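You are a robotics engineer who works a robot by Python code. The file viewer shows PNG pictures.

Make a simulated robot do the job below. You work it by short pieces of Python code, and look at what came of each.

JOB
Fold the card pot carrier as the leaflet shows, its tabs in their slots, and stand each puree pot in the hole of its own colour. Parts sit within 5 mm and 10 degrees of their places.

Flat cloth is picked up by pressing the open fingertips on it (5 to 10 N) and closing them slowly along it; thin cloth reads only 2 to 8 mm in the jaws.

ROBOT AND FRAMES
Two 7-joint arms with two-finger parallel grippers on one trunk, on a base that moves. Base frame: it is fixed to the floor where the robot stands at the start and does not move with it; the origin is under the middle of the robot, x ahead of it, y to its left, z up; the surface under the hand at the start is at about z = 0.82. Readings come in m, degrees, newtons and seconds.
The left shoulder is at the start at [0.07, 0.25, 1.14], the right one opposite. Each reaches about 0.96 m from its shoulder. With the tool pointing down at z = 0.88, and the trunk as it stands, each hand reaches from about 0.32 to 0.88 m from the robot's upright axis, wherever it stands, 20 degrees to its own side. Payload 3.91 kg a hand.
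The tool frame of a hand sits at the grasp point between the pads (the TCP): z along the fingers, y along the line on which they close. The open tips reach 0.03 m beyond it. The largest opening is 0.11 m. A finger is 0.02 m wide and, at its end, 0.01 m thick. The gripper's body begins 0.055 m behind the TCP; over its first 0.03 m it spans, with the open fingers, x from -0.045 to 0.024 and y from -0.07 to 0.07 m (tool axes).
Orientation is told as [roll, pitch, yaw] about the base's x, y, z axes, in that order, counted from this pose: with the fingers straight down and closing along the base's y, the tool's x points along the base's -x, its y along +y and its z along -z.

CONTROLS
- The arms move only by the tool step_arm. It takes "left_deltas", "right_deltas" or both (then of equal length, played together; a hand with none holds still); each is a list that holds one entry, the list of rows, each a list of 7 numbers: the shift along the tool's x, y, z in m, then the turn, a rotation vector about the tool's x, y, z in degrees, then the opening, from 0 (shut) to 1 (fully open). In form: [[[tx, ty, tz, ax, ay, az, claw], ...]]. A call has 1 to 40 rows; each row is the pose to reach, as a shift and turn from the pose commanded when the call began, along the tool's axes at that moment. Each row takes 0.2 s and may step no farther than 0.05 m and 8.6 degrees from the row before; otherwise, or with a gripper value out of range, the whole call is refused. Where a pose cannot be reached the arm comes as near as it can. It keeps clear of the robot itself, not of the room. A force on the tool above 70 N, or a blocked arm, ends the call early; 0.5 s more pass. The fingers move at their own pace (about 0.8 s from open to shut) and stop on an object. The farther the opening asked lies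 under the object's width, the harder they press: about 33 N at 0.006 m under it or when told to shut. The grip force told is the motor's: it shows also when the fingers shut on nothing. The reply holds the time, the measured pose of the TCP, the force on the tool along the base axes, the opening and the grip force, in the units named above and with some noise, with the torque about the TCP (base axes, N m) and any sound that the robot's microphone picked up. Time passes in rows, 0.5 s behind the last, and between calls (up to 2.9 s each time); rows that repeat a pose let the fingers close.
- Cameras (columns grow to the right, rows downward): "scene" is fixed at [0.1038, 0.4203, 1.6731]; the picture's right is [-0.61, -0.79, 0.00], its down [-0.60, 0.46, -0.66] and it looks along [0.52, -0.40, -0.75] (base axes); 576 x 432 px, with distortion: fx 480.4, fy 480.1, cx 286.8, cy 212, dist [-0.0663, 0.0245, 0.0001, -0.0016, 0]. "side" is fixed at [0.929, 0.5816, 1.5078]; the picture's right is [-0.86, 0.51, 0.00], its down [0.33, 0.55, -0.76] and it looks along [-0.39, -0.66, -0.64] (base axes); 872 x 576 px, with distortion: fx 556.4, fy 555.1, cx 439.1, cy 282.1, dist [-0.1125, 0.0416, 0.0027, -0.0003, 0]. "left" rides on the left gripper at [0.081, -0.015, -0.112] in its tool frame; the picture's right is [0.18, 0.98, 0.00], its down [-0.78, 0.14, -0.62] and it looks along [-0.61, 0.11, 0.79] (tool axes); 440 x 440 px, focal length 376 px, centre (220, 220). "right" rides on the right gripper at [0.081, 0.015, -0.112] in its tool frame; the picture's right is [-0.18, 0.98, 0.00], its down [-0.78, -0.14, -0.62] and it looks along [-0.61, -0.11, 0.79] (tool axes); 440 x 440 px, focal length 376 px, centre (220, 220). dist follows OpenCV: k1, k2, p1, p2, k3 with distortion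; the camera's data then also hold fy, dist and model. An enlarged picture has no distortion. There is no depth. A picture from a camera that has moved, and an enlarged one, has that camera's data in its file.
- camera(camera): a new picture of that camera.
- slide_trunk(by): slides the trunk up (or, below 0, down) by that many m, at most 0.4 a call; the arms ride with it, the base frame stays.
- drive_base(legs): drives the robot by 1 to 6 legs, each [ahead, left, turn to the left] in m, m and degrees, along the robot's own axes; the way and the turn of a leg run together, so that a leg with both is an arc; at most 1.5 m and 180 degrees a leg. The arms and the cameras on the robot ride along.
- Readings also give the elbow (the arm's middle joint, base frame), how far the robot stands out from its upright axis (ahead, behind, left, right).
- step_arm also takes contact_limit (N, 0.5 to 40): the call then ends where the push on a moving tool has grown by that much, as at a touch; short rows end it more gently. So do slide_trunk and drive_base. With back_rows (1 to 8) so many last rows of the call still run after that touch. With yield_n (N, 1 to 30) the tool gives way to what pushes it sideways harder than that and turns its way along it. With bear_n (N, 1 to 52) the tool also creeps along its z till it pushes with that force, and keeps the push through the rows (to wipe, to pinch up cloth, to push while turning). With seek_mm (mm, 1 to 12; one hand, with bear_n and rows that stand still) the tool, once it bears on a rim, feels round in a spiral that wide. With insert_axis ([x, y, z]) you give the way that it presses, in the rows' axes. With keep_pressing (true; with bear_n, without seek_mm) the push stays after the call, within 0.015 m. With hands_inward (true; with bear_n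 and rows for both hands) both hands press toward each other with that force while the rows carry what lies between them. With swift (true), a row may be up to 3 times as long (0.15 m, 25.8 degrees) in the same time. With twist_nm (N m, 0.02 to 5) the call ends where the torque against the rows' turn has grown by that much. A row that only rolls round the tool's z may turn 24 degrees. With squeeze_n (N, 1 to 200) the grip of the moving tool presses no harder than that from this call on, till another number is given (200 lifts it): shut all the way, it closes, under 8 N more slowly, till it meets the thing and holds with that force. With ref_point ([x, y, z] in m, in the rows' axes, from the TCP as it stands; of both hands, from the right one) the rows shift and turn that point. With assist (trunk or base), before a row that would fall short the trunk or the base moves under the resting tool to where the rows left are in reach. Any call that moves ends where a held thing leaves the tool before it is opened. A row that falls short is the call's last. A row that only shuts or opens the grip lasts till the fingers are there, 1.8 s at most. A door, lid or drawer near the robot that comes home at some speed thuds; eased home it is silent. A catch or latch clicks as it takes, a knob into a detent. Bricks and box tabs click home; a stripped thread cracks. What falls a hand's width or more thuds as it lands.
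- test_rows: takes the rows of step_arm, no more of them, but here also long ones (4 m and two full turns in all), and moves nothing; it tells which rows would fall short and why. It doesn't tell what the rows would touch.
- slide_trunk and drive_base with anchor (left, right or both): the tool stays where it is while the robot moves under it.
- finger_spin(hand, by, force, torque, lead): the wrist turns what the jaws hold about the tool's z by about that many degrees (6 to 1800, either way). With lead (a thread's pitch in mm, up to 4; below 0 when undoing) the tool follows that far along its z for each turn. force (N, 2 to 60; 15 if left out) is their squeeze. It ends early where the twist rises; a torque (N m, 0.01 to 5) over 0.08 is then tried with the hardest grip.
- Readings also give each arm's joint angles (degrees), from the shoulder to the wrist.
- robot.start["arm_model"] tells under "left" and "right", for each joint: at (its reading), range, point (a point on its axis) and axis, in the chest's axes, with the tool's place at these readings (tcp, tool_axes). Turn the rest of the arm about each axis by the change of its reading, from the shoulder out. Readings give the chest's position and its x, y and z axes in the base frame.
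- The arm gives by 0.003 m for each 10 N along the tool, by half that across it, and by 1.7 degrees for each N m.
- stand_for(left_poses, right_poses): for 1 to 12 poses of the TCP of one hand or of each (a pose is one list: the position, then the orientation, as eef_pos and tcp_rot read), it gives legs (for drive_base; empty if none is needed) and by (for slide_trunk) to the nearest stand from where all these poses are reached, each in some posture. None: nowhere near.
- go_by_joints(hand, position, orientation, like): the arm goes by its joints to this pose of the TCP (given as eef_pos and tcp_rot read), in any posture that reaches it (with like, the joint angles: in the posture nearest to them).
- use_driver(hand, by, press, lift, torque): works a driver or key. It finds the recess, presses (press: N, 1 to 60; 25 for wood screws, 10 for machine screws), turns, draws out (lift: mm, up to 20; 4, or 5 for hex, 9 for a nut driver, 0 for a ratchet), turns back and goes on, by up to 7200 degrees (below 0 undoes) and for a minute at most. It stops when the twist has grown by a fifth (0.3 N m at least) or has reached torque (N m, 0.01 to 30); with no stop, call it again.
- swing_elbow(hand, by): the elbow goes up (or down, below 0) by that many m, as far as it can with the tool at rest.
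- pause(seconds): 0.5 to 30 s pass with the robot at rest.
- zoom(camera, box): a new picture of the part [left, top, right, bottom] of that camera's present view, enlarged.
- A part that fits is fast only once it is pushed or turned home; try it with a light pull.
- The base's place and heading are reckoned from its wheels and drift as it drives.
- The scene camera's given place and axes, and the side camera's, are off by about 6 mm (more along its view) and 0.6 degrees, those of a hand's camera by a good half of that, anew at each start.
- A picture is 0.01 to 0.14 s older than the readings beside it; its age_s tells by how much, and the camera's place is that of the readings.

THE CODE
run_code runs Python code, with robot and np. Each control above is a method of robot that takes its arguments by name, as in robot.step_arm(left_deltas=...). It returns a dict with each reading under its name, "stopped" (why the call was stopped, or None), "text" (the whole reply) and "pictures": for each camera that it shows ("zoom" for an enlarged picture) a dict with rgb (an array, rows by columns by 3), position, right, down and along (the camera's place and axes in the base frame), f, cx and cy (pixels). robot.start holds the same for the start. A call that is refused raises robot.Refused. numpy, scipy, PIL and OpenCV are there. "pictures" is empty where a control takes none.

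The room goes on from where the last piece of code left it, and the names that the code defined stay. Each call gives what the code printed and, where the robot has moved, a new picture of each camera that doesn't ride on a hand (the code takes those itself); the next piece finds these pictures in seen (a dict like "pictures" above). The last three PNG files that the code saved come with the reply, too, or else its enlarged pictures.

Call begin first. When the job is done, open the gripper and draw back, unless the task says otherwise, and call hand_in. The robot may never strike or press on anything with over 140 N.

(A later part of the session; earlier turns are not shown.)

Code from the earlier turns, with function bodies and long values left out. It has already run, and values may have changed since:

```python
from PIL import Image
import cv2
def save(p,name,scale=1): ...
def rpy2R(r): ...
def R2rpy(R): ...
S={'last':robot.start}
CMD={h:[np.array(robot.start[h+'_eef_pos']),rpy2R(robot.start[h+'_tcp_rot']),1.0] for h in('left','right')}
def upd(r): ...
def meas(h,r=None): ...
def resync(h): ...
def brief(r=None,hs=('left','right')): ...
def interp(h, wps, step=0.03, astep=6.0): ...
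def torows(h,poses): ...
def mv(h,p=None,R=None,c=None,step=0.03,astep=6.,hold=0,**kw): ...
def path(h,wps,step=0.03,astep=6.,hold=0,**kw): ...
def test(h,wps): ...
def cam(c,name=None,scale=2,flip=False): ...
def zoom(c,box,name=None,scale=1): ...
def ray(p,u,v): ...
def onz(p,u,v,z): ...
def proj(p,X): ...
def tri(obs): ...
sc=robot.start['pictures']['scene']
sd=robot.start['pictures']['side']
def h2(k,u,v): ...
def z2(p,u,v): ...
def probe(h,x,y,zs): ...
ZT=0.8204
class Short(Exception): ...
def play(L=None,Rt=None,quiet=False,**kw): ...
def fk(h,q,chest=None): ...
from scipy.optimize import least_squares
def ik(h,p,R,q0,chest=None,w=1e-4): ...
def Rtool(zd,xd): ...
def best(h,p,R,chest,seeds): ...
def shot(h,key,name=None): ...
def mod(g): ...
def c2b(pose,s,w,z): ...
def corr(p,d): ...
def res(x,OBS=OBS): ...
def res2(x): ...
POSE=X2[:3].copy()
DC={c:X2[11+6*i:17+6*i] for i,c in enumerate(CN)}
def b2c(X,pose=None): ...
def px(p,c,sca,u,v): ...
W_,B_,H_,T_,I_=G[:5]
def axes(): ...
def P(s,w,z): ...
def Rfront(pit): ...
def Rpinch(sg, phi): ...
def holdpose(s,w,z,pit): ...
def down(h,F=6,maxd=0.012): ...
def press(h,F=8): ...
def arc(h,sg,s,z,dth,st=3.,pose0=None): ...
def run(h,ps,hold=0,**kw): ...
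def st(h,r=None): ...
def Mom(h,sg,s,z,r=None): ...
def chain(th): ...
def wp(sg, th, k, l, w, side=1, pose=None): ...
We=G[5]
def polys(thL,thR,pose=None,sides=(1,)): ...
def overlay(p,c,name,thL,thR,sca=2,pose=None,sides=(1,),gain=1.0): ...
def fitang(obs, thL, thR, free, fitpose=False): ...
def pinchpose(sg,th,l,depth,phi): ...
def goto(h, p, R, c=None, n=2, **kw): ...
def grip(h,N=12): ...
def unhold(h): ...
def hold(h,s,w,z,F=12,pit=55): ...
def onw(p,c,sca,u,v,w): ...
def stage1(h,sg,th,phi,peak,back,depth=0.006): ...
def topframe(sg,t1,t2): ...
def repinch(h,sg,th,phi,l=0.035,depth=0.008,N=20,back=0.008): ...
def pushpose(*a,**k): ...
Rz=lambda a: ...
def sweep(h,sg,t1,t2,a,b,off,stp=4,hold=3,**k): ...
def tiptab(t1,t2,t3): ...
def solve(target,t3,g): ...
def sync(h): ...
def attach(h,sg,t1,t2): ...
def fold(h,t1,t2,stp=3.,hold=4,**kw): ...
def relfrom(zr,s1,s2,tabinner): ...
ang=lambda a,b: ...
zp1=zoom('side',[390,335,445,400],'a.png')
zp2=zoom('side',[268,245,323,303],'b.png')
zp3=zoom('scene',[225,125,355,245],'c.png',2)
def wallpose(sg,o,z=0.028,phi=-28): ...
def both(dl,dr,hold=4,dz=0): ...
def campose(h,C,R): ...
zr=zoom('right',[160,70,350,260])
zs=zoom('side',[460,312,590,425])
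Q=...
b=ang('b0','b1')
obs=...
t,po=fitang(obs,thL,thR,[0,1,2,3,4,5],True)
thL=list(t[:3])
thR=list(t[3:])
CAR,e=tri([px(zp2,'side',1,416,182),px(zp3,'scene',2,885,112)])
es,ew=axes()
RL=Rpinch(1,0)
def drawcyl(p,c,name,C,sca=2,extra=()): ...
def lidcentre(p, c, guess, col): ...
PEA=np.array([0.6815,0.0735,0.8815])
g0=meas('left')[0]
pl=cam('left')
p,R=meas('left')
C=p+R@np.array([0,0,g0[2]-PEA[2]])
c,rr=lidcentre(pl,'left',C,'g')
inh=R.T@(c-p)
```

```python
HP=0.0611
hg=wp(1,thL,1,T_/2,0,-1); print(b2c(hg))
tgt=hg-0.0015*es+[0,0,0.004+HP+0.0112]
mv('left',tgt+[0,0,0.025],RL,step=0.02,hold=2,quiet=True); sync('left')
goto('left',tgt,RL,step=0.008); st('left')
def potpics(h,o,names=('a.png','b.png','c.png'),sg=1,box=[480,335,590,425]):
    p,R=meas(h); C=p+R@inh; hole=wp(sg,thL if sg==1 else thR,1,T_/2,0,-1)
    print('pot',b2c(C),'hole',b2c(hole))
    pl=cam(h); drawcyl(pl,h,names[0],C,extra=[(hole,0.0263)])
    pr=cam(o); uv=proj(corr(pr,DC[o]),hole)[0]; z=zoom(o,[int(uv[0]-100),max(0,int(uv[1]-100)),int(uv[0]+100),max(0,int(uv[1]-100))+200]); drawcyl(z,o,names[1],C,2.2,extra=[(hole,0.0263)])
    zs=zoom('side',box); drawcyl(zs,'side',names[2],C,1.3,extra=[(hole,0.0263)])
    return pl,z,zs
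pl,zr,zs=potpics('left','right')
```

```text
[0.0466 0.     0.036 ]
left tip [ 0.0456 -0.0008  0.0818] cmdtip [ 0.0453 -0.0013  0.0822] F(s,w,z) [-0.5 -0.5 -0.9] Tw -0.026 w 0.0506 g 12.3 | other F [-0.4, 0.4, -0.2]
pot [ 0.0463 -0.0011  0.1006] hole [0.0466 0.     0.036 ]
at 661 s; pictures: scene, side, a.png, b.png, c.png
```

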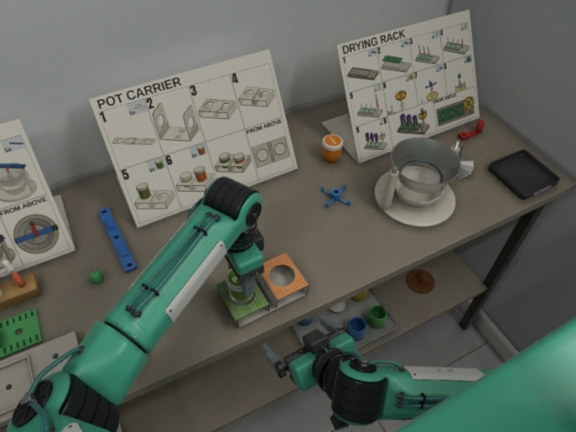

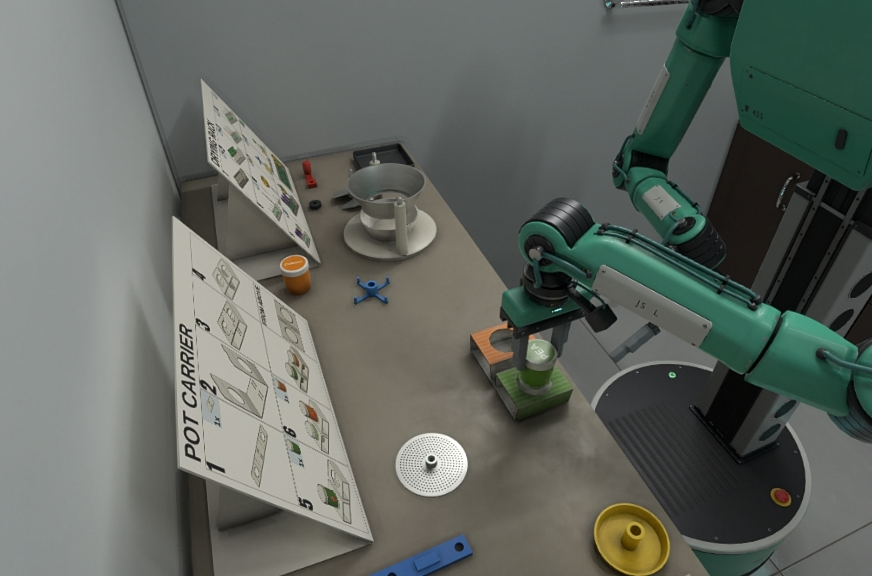

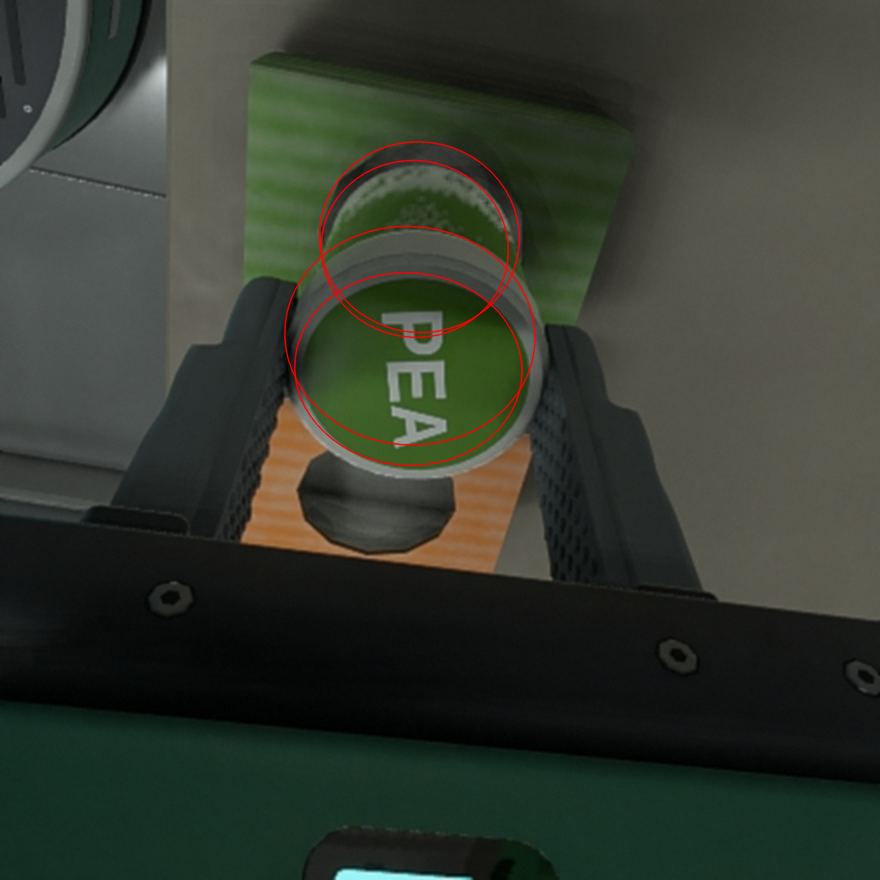

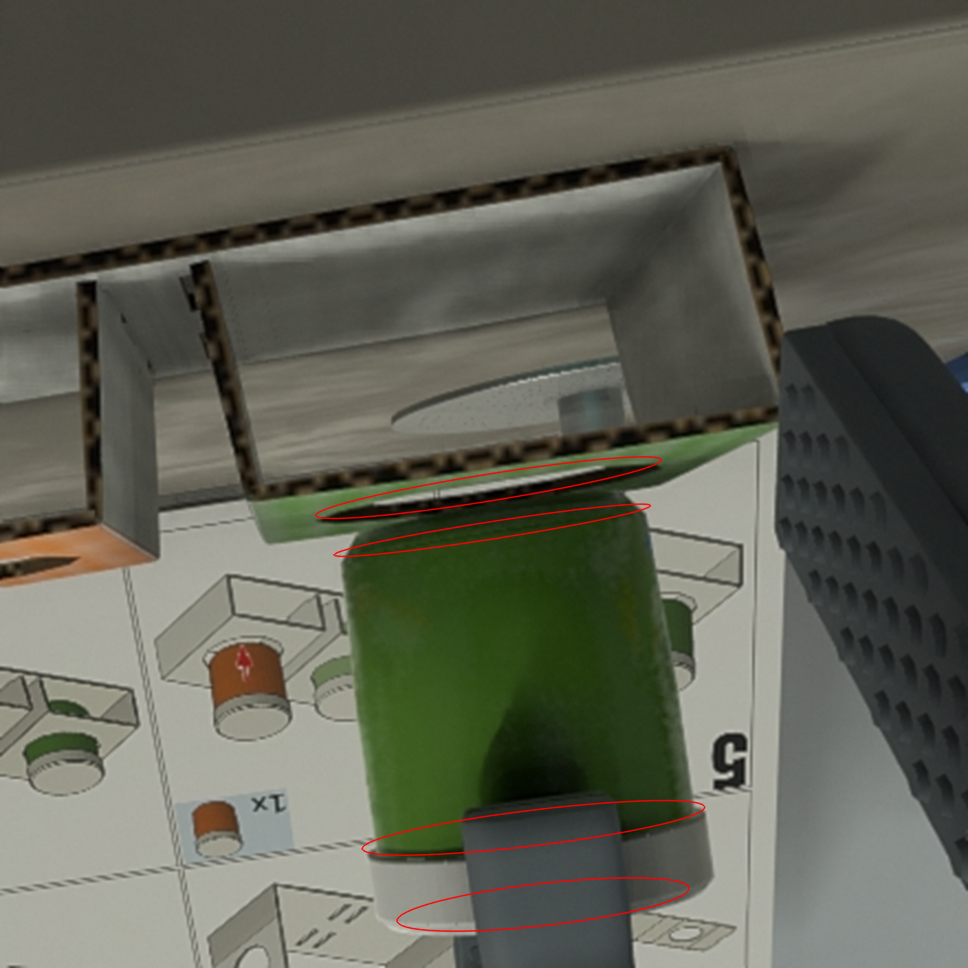

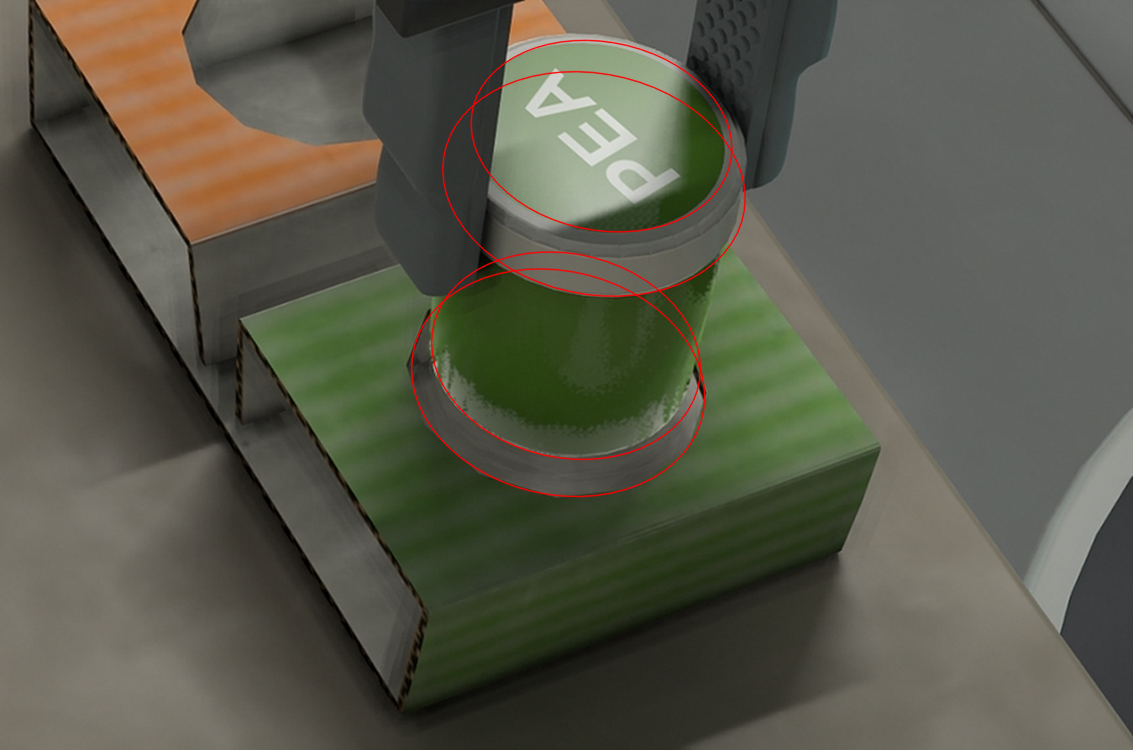

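```python
r=mv('left',CMD['left'][0]-[0,0,0.022]+0.0006*ew,step=0.002,contact_limit=4,quiet=True); print(r['stopped']); st('left')
if not r['stopped']:
    mv('left',CMD['left'][0]-0.0022*es,step=0.001,hold=2,quiet=True); st('left')
    r=mv('left',CMD['left'][0]-[0,0,0.02],step=0.0015,contact_limit=2.5,quiet=True); print(r['stopped']); mv('left',hold=3,quiet=True); st('left')
pl,zr,zs=potpics('left','right')
```

```text
None
left tip [0.0447 0.0002 0.0606] cmdtip [ 0.0453 -0.0007  0.0602] F(s,w,z) [ 0.4 -0.9 -0.1] Tw -0.02 w 0.0506 g 12.9 | other F [0.7, 0.1, 0.0]
left tip [0.0428 0.0002 0.0606] cmdtip [ 0.0431 -0.0007  0.0602] F(s,w,z) [-0.6  0.4 -1.4] Tw 0.03 w 0.0506 g 12.1 | other F [-0.2, -0.7, 1.1]
stopped in row 12 (left hand): the force on the tool changed by as much as was asked; the commanded pose now lies on the row's line, as far along as the tool got
left tip [0.0422 0.0002 0.0438] cmdtip [0.0422 0.0002 0.0438] F(s,w,z) [-0.  -0.2 -0.1] Tw -0.018 w 0.0506 g 12.3 | other F [0.2, 0.0, -0.5]
pot [ 0.0429 -0.0001  0.0626] hole [0.0466 0.     0.036 ]
at 669 s; pictures: scene, side, a.png, b.png, c.png
```

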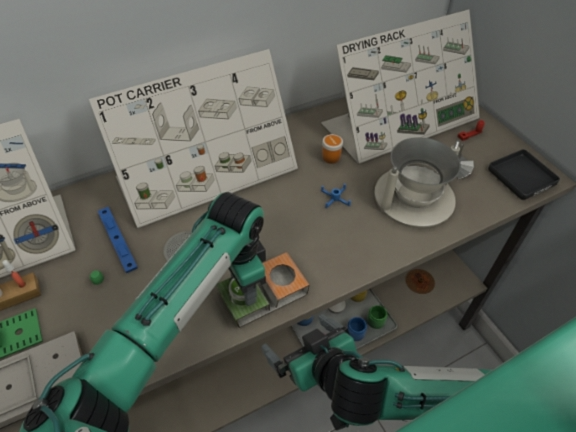

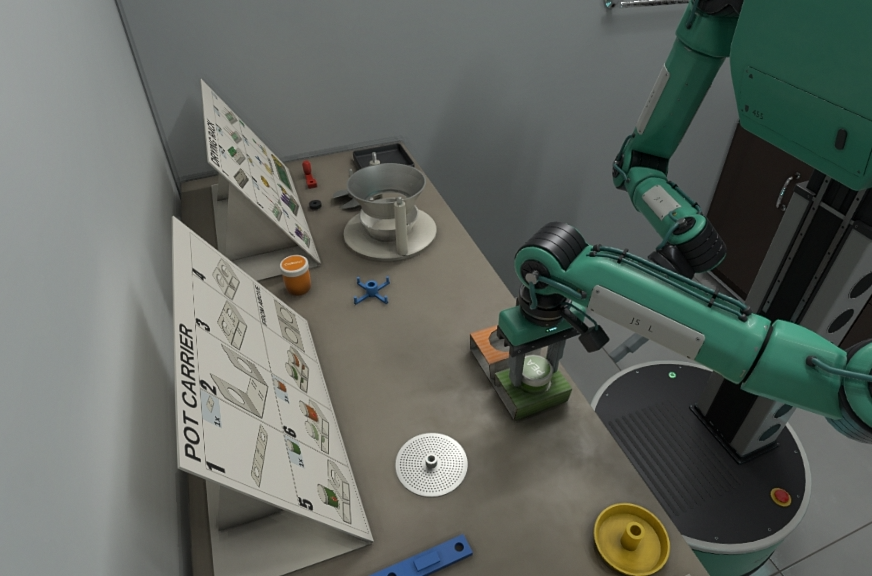

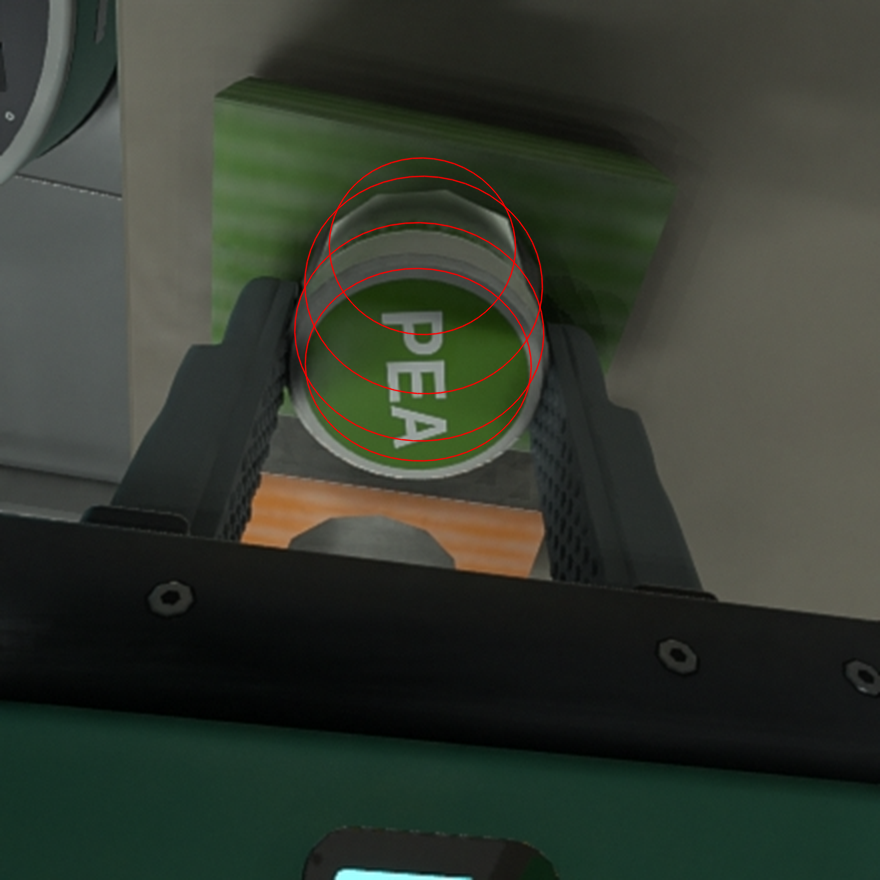

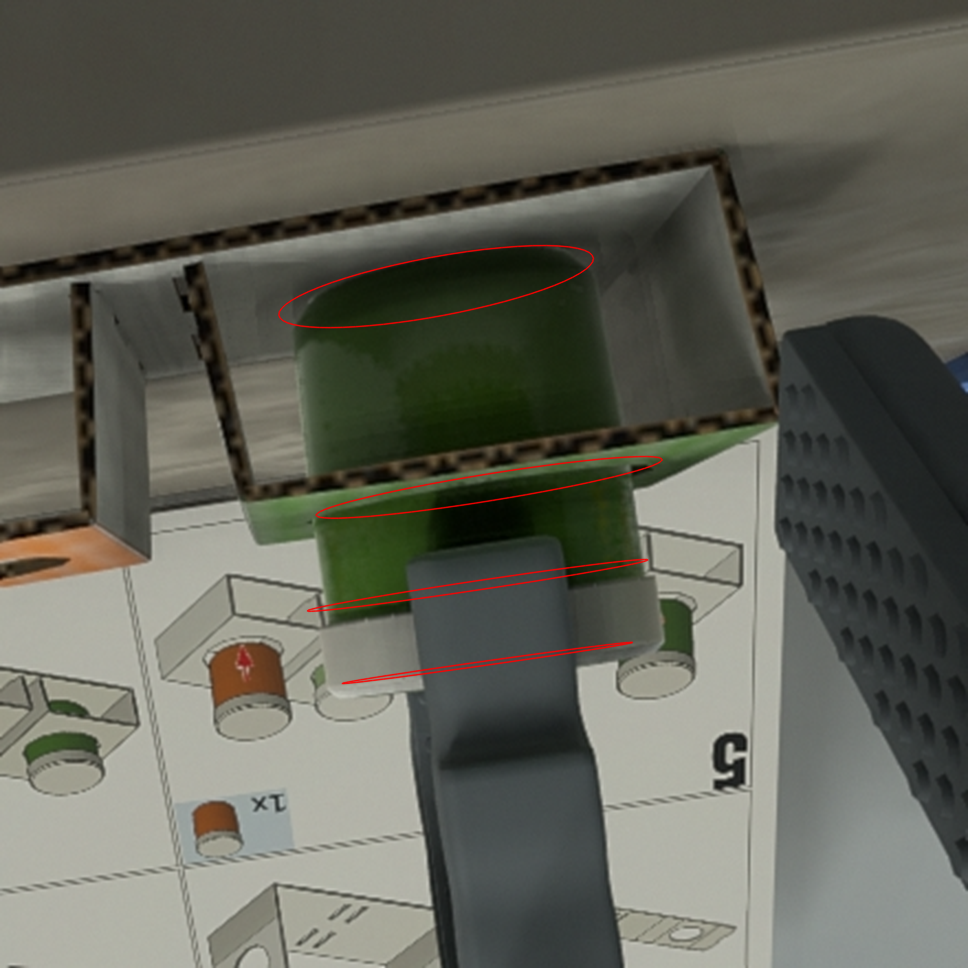

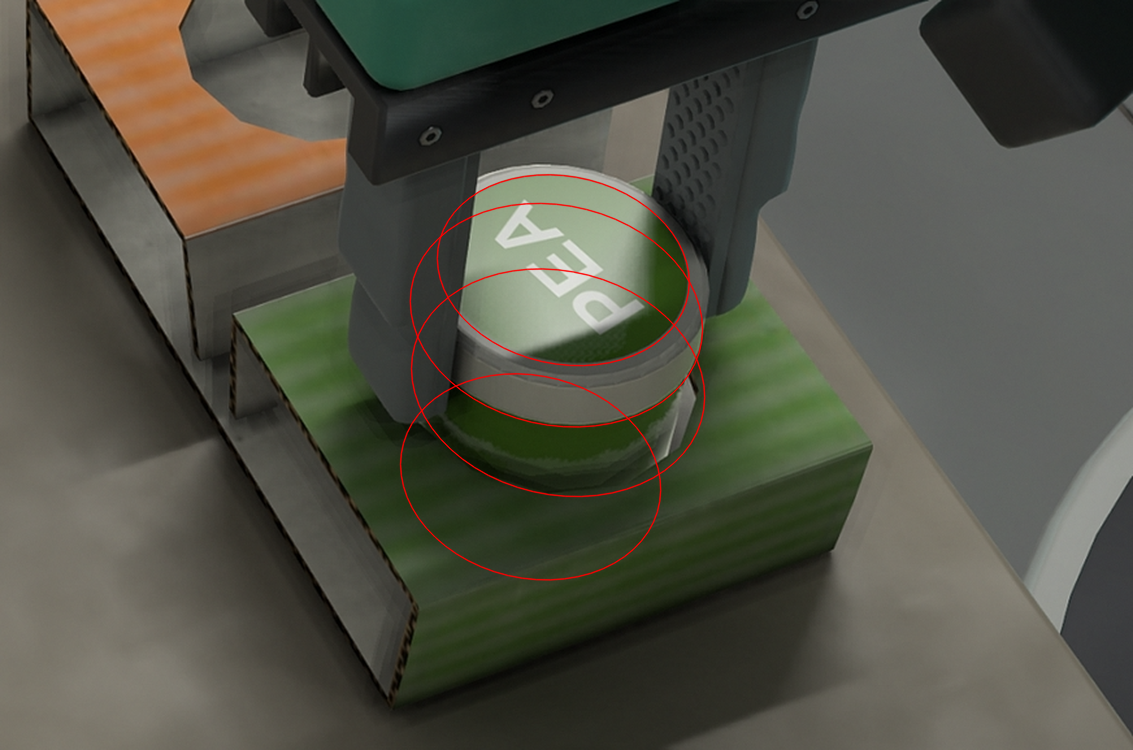

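```python
mv('left',c=0.72,hold=5,quiet=True); st('left')
mv('left',CMD['left'][0]+[0,0,0.08],step=0.015,quiet=True)
mv('left',P(0.34,-0.12,0.33),Rpinch(1,0),1.0,quiet=True); sync('left')
RC=rpy2R([0,0,-66])
path('right',[(P(-0.15,-0.16,0.2),Rfront(35),None),(P(-0.2,-0.06,0.33),rpy2R([0,0,-10]),None)],quiet=True); sync('right')
print(S['last']['right_joint angles'],S['last']['left_joint angles'])
r=robot.stand_for(right_poses=[[0.7644,-0.2378,0.893,0,0,-66],[0.7644,-0.2378,1.0,0,0,-66],[0.531,0.097,0.895,0,0,-66]]); print(r['text'])
zs=zoom('side',[460,312,590,425]);save(zs,'b.png',1.3)
```

```text
left tip [0.0418 0.0005 0.0439] cmdtip [0.0422 0.0002 0.0438] F(s,w,z) [-0.4  0.5 -1. ] Tw 0.011 w 0.0794 g 0.1 | other F [0.0, 0.1, -0.2]
[65.0, 38.0, -53.7, 111.7, 77.8, -115.3, 65.4] [62.0, 69.1, -52.6, 124.1, 87.8, -104.0, -37.4]
legs: [[0.225, -0.075, 0.0]]
by: 0.0
at 681 s; pictures: scene, side, b.png
```

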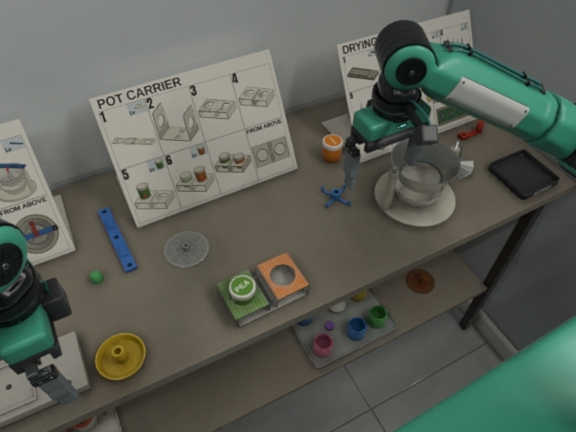

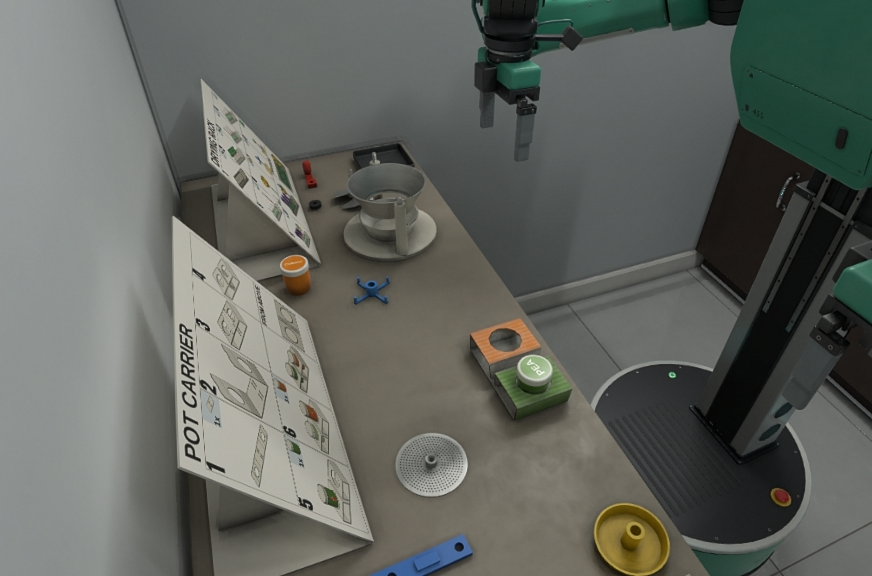

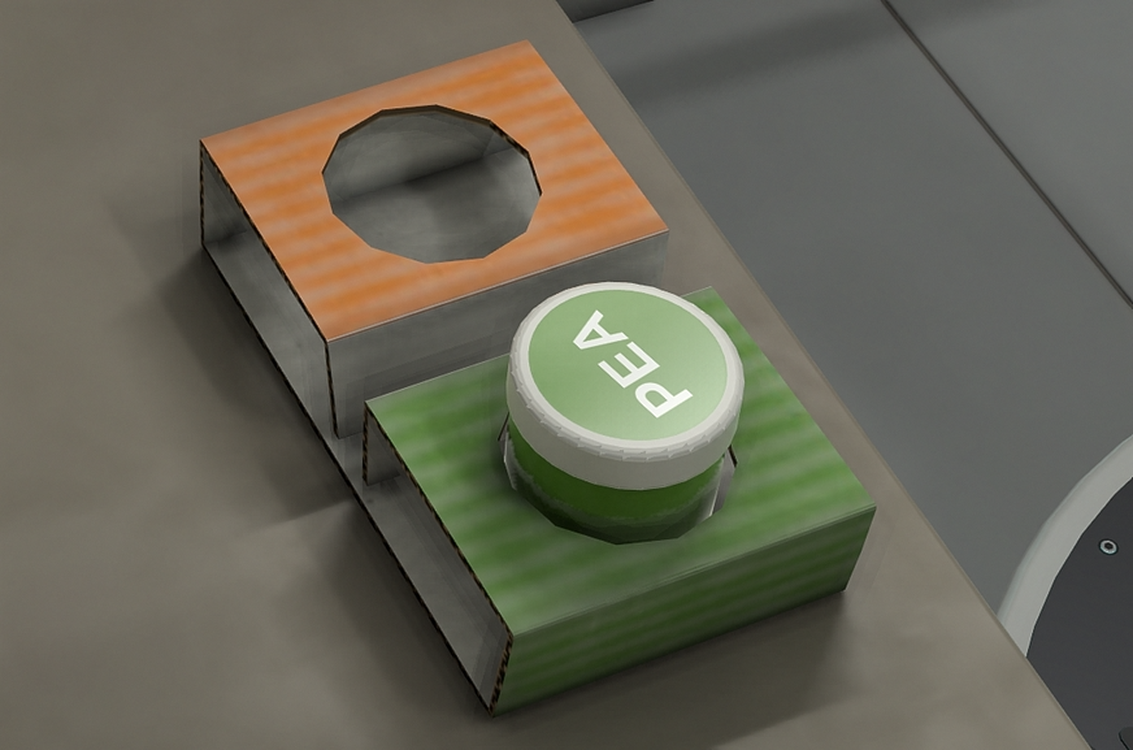

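```python
r=upd(robot.drive_base(legs=[[0.12,-0.12,0]])); print(r['stopped'],r['robot x, y, heading'],r['left_eef_pos'],r['right_eef_pos'])
r=upd(robot.slide_trunk(by=-0.10)); print(r['stopped'],r['chest position'],r['left_eef_pos'],r['right_eef_pos'])
sync('left');sync('right')
test('right',[([0.66,-0.2,1.02],RC,1),([CAR[0],CAR[1],0.97],RC,1),([CAR[0],CAR[1],0.893],RC,1),([CAR[0],CAR[1],0.96],RC,1),([0.531,0.097,0.96],RC,1),([0.531,0.097,0.895],RC,1)])
mv('right',[0.68,-0.20,1.0],RC,0.8,hold=3); sync('right'); print(S['last']['right_joint angles'],S['last']['right_elbow'])
pr=cam('right'); drawcyl(pr,'right','a.png',CAR)
```

```text
None [0.0536, 0.0872, -9.2] [0.5616, 0.36, 1.1512] [0.5517, -0.1836, 1.1512]
None [0.0569, 0.0873, 1.2145] [0.5617, 0.3599, 1.0524] [0.5516, -0.1826, 1.0516]
every row is in reach
right t 689.6 p [0.679, -0.2003, 0.9997] rot [0.1, -0.1, -66.0] F [-0.7, 0.1, 0.5] T [-0.02, 0.0, -0.04] w 0.0879 g 0.0
[74.3, 32.7, -69.1, 85.8, 75.5, -100.6, 106.2] [0.3835, -0.4249, 1.127]
at 691 s; pictures: scene, side, a.png
```

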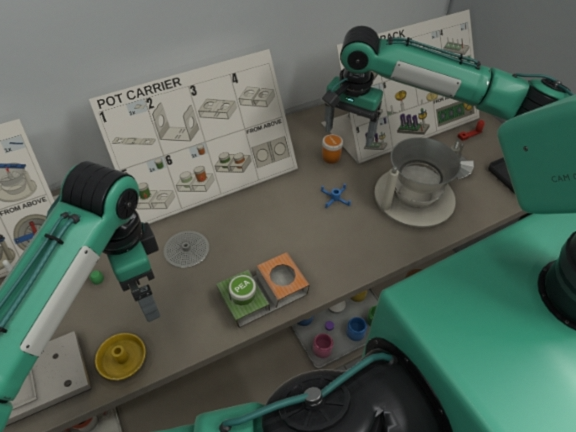

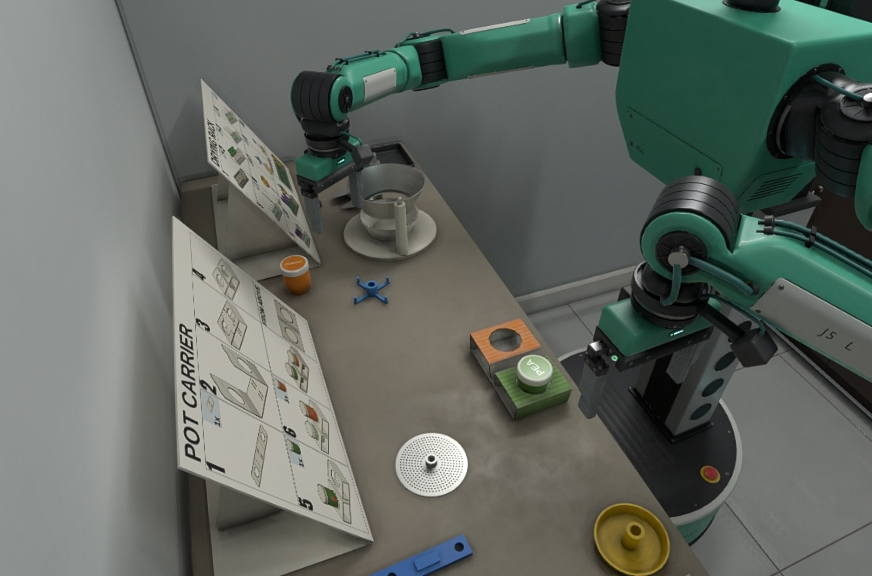

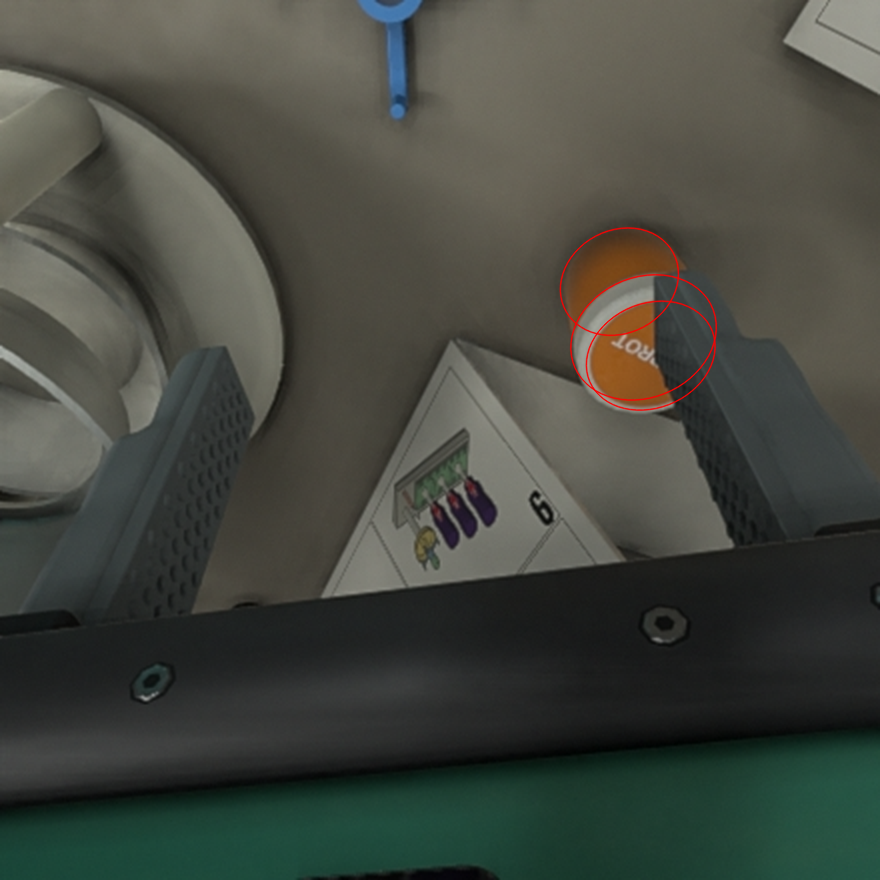

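```python
mv('right',[0.745,-0.222,0.955],RC,step=0.02,hold=2,quiet=True)
r=mv('right',[CAR[0],CAR[1],0.925],RC,step=0.005,contact_limit=3,hold=2); 
pr=cam('right'); drawcyl(pr,'right','a.png',CAR); c,rr=lidcentre(pr,'right',np.r_[CAR[:2],0.8815],'o'); print(c-CAR)
zoom('side',[240,170,380,310],'b.png')
```

```text
right t 694.5 p [0.7651, -0.2384, 0.9246] rot [-0.2, 0.2, -66.0] F [-0.4, 1.0, 0.8] T [0.02, 0.01, 0.02] w 0.0879 g 0.1
disc [ 0.7644 -0.239   0.0217] 0.11758358906507893
[ 0.0001 -0.0012 -0.0004]
at 695 s; pictures: scene, side, a.png, b.png
```

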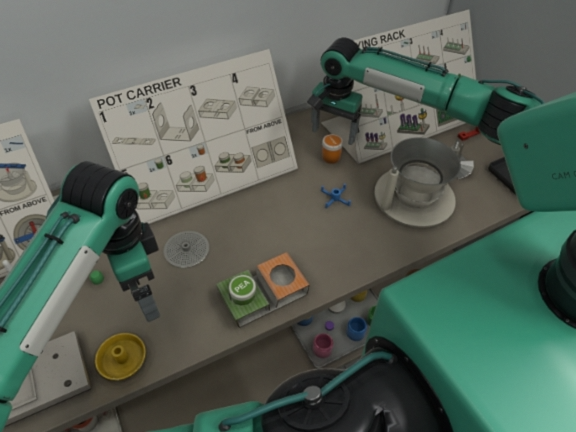

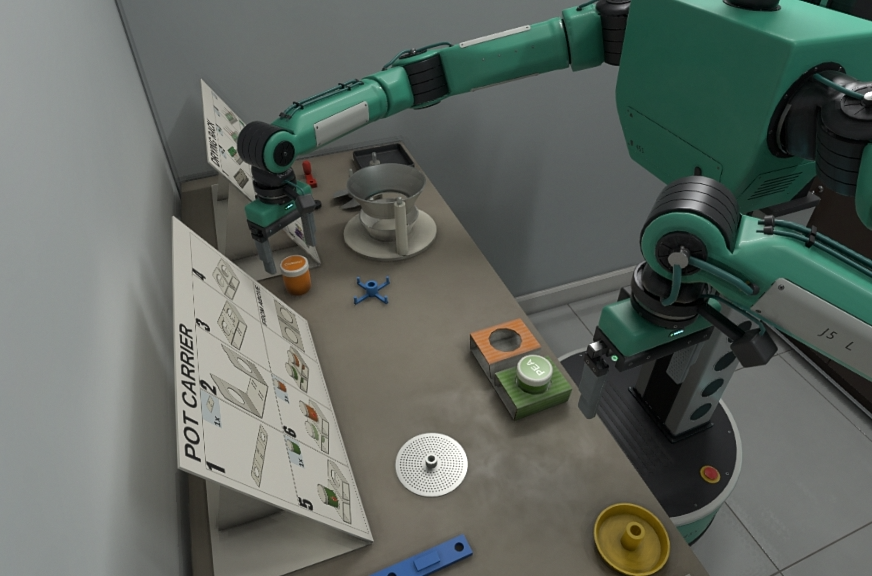

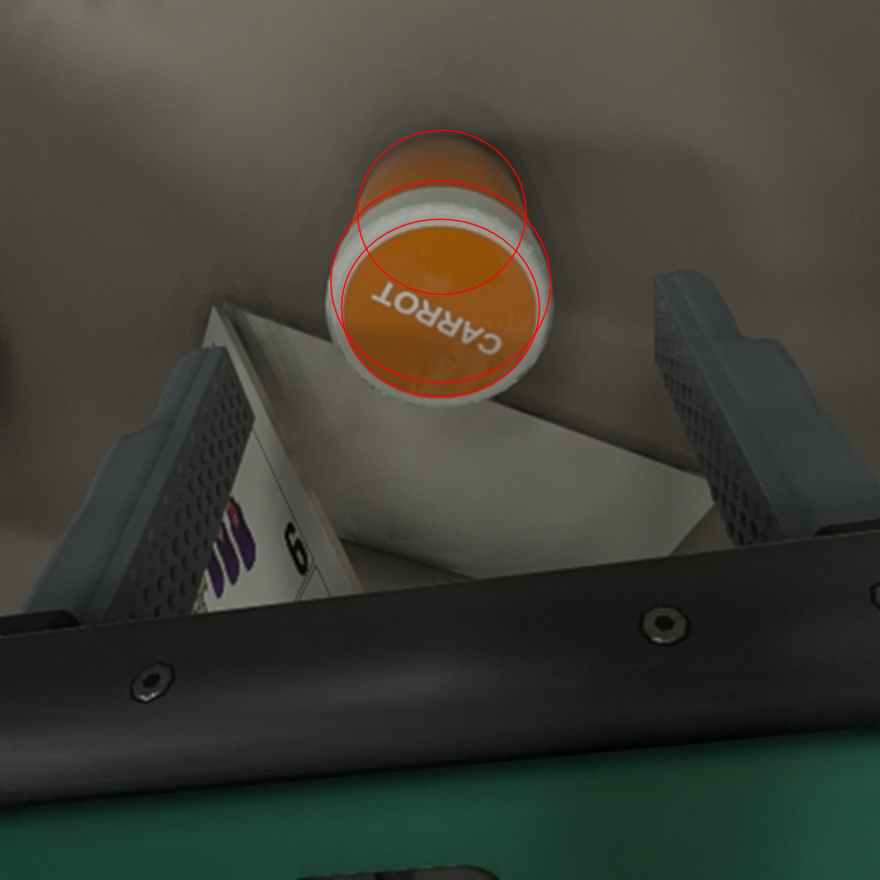

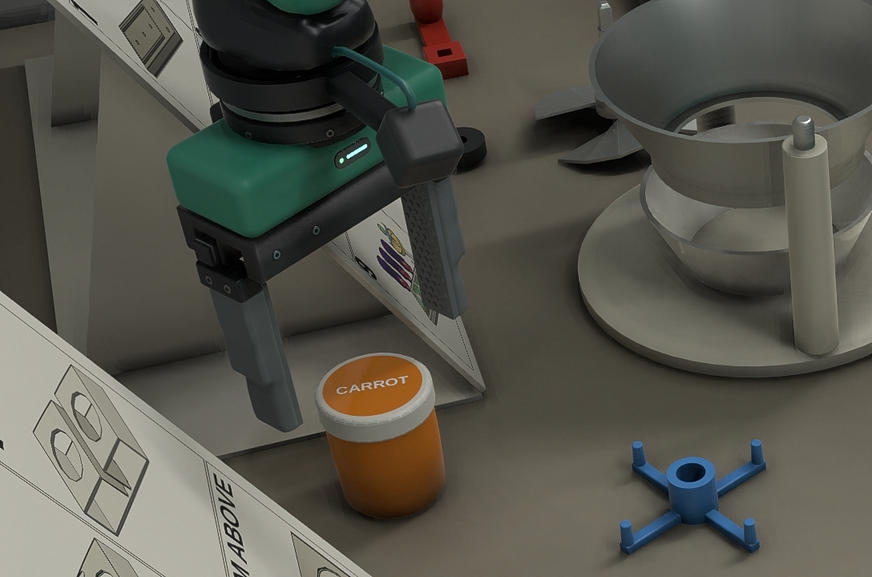

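```python
CAR=np.array([0.7644,-0.2388,0.8815])
r=mv('right',CMD['right'][0]+(CAR+[0,0,0.0112]-meas('right')[0]),step=0.005,contact_limit=3,hold=2); assert not r['stopped']
r=grip('right',15); g0=meas('right')[0]; assert 0.045<r['right_width']<0.055
path('right',[(CMD['right'][0]+[0,0,0.02],None,None),(CMD['right'][0]+[-0.03,0.025,0.075],None,None)],step=0.01,hold=2)
pr=cam('right'); p,R=meas('right'); C=p+R@np.array([0,0,g0[2]-CAR[2]]); c,rr=lidcentre(pr,'right',C,'o'); inh=R.T@(c-p); print(inh)
POSE[:2]-=0.0011*es[:2]
ho=wp(-1,thR,1,T_/2,0,-1); print(b2c(ho))
mv('right',ho+[0,0,0.045+HP+0.0112]-0.01*es,rpy2R([0,0,-55]),step=0.025,hold=2); sync('right'); print(S['last']['right_joint angles'])
pr=cam('right');overlay(pr,'right','a.png',thL,thR,sides=(-1,))
test('left',[(campose('left',P(-0.02,-0.29,0.06),Rfront(55)),Rfront(55),1)])
```

```text
right t 696.5 p [0.7634, -0.2385, 0.8932] rot [-0.2, 0.2, -66.1] F [0.7, 0.3, -0.7] T [-0.02, -0.01, 0.0] w 0.0879 g 0.1
right tip [-0.3482  0.275   0.0424] cmdtip [-0.3465  0.2745  0.0427] F(s,w,z) [-0.5  0.9 -0.5] Tw -0.031 w 0.0508 g 16.3 | other F [0.9, 0.0, 1.4]
right t 702.6 p [0.7344, -0.2142, 0.9666] rot [-0.3, 0.2, -66.1] F [0.5, 0.3, -1.2] T [-0.04, -0.03, 0.0] w 0.0507 g 16.2
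disc [ 0.7335 -0.2136  0.0219] 0.08795207327158029
[ 0.0009 -0.0005  0.0113]
[-0.0443  0.      0.0356]
right t 706.2 p [0.5308, 0.0865, 0.9735] rot [-0.5, -0.1, -55.0] F [0.0, -0.4, -1.1] T [0.0, 0.01, 0.0] w 0.0507 g 16.3
[72.2, 8.5, -79.1, 102.2, 74.3, -101.6, 136.2]
left hand would fall short: row 1 (row 1: joint 4 at its end (1 is at the shoulder); short by 0.198 m and 64.0 degrees; the last pose is in reach with the trunk moved by 0.05 m; with assist the robot looks for a place from which the rows are in reach)
at 707 s; pictures: scene, side, a.png
```

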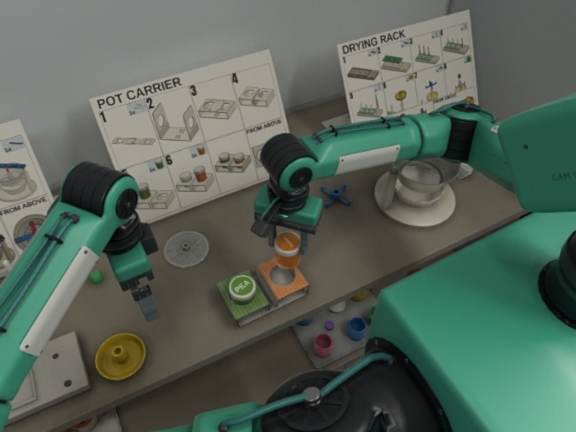

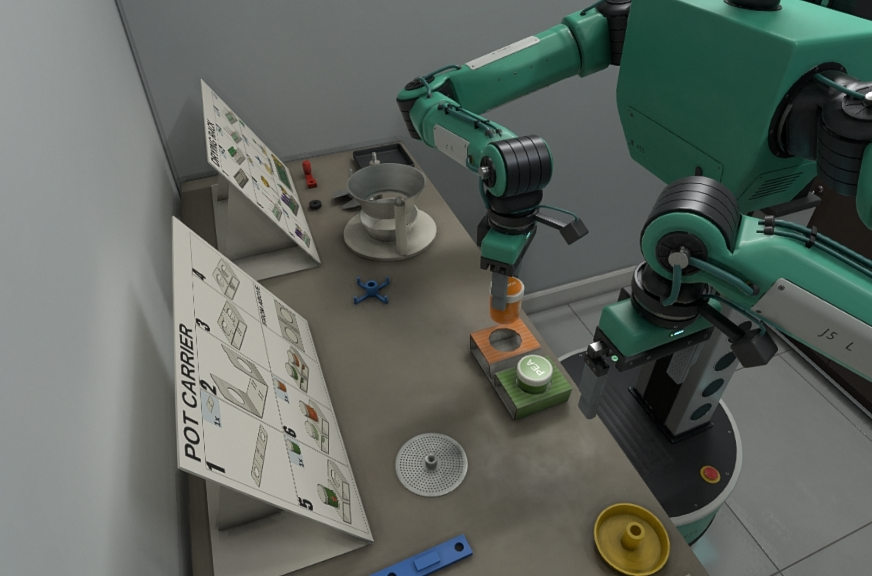

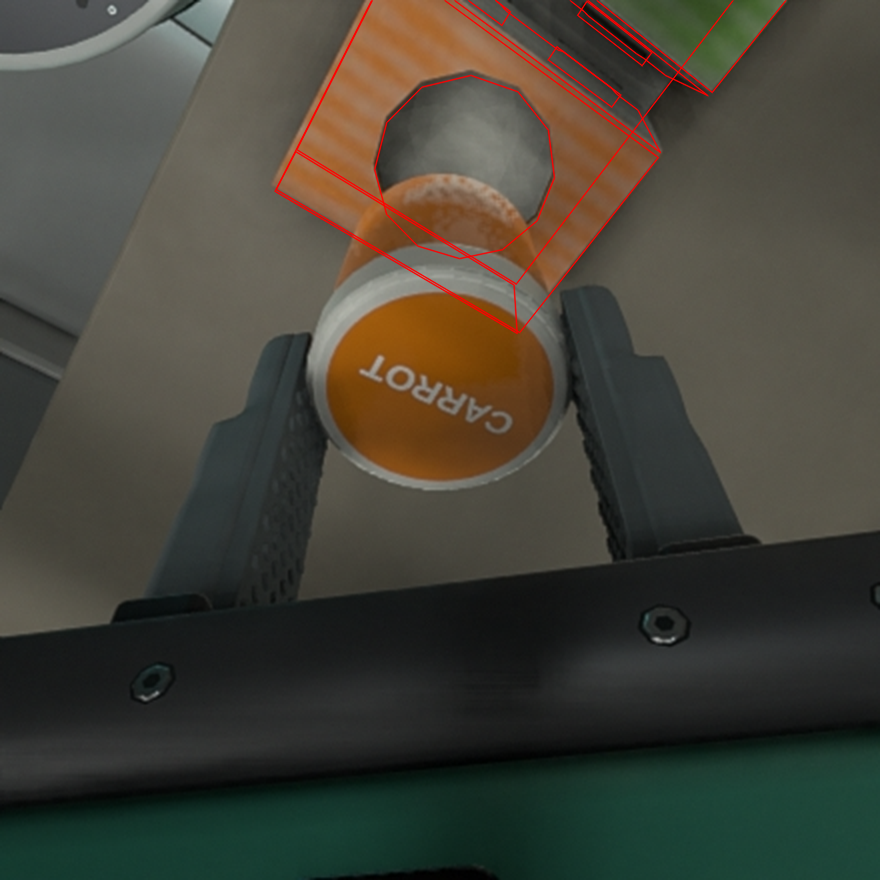

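```python
RC=rpy2R([0,0,-62])
tgt=ho+0.0005*es+[0,0,0.004+HP]-RC@inh
goto('right',tgt,RC,step=0.008); st('right')
def potpics2():
    p,R=meas('right'); C=p+R@inh; hole=wp(-1,thR,1,T_/2,0,-1); print('pot',b2c(C),'hole',b2c(hole))
    pr=cam('right'); drawcyl(pr,'right','a.png',C,extra=[(hole,0.0263)])
    z=zoom('scene',[245,235,325,305]); drawcyl(z,'scene','b.png',C,2,extra=[(hole,0.0263)])
    z=zoom('side',[460,290,560,380]); drawcyl(z,'side','c.png',C,1.3,extra=[(hole,0.0263)])
potpics2()
```

```text
right tip [-0.044   0.0007  0.0826] cmdtip [-0.0443  0.0009  0.082 ] F(s,w,z) [-1.1  0.4 -0.3] Tw 0.016 w 0.0507 g 16.3 | other F [0.3, 0.5, -0.9]
pot [-0.0437 -0.0001  0.1013] hole [-0.0443  0.      0.0356]
at 709 s; pictures: scene, side, a.png, b.png, c.png
```

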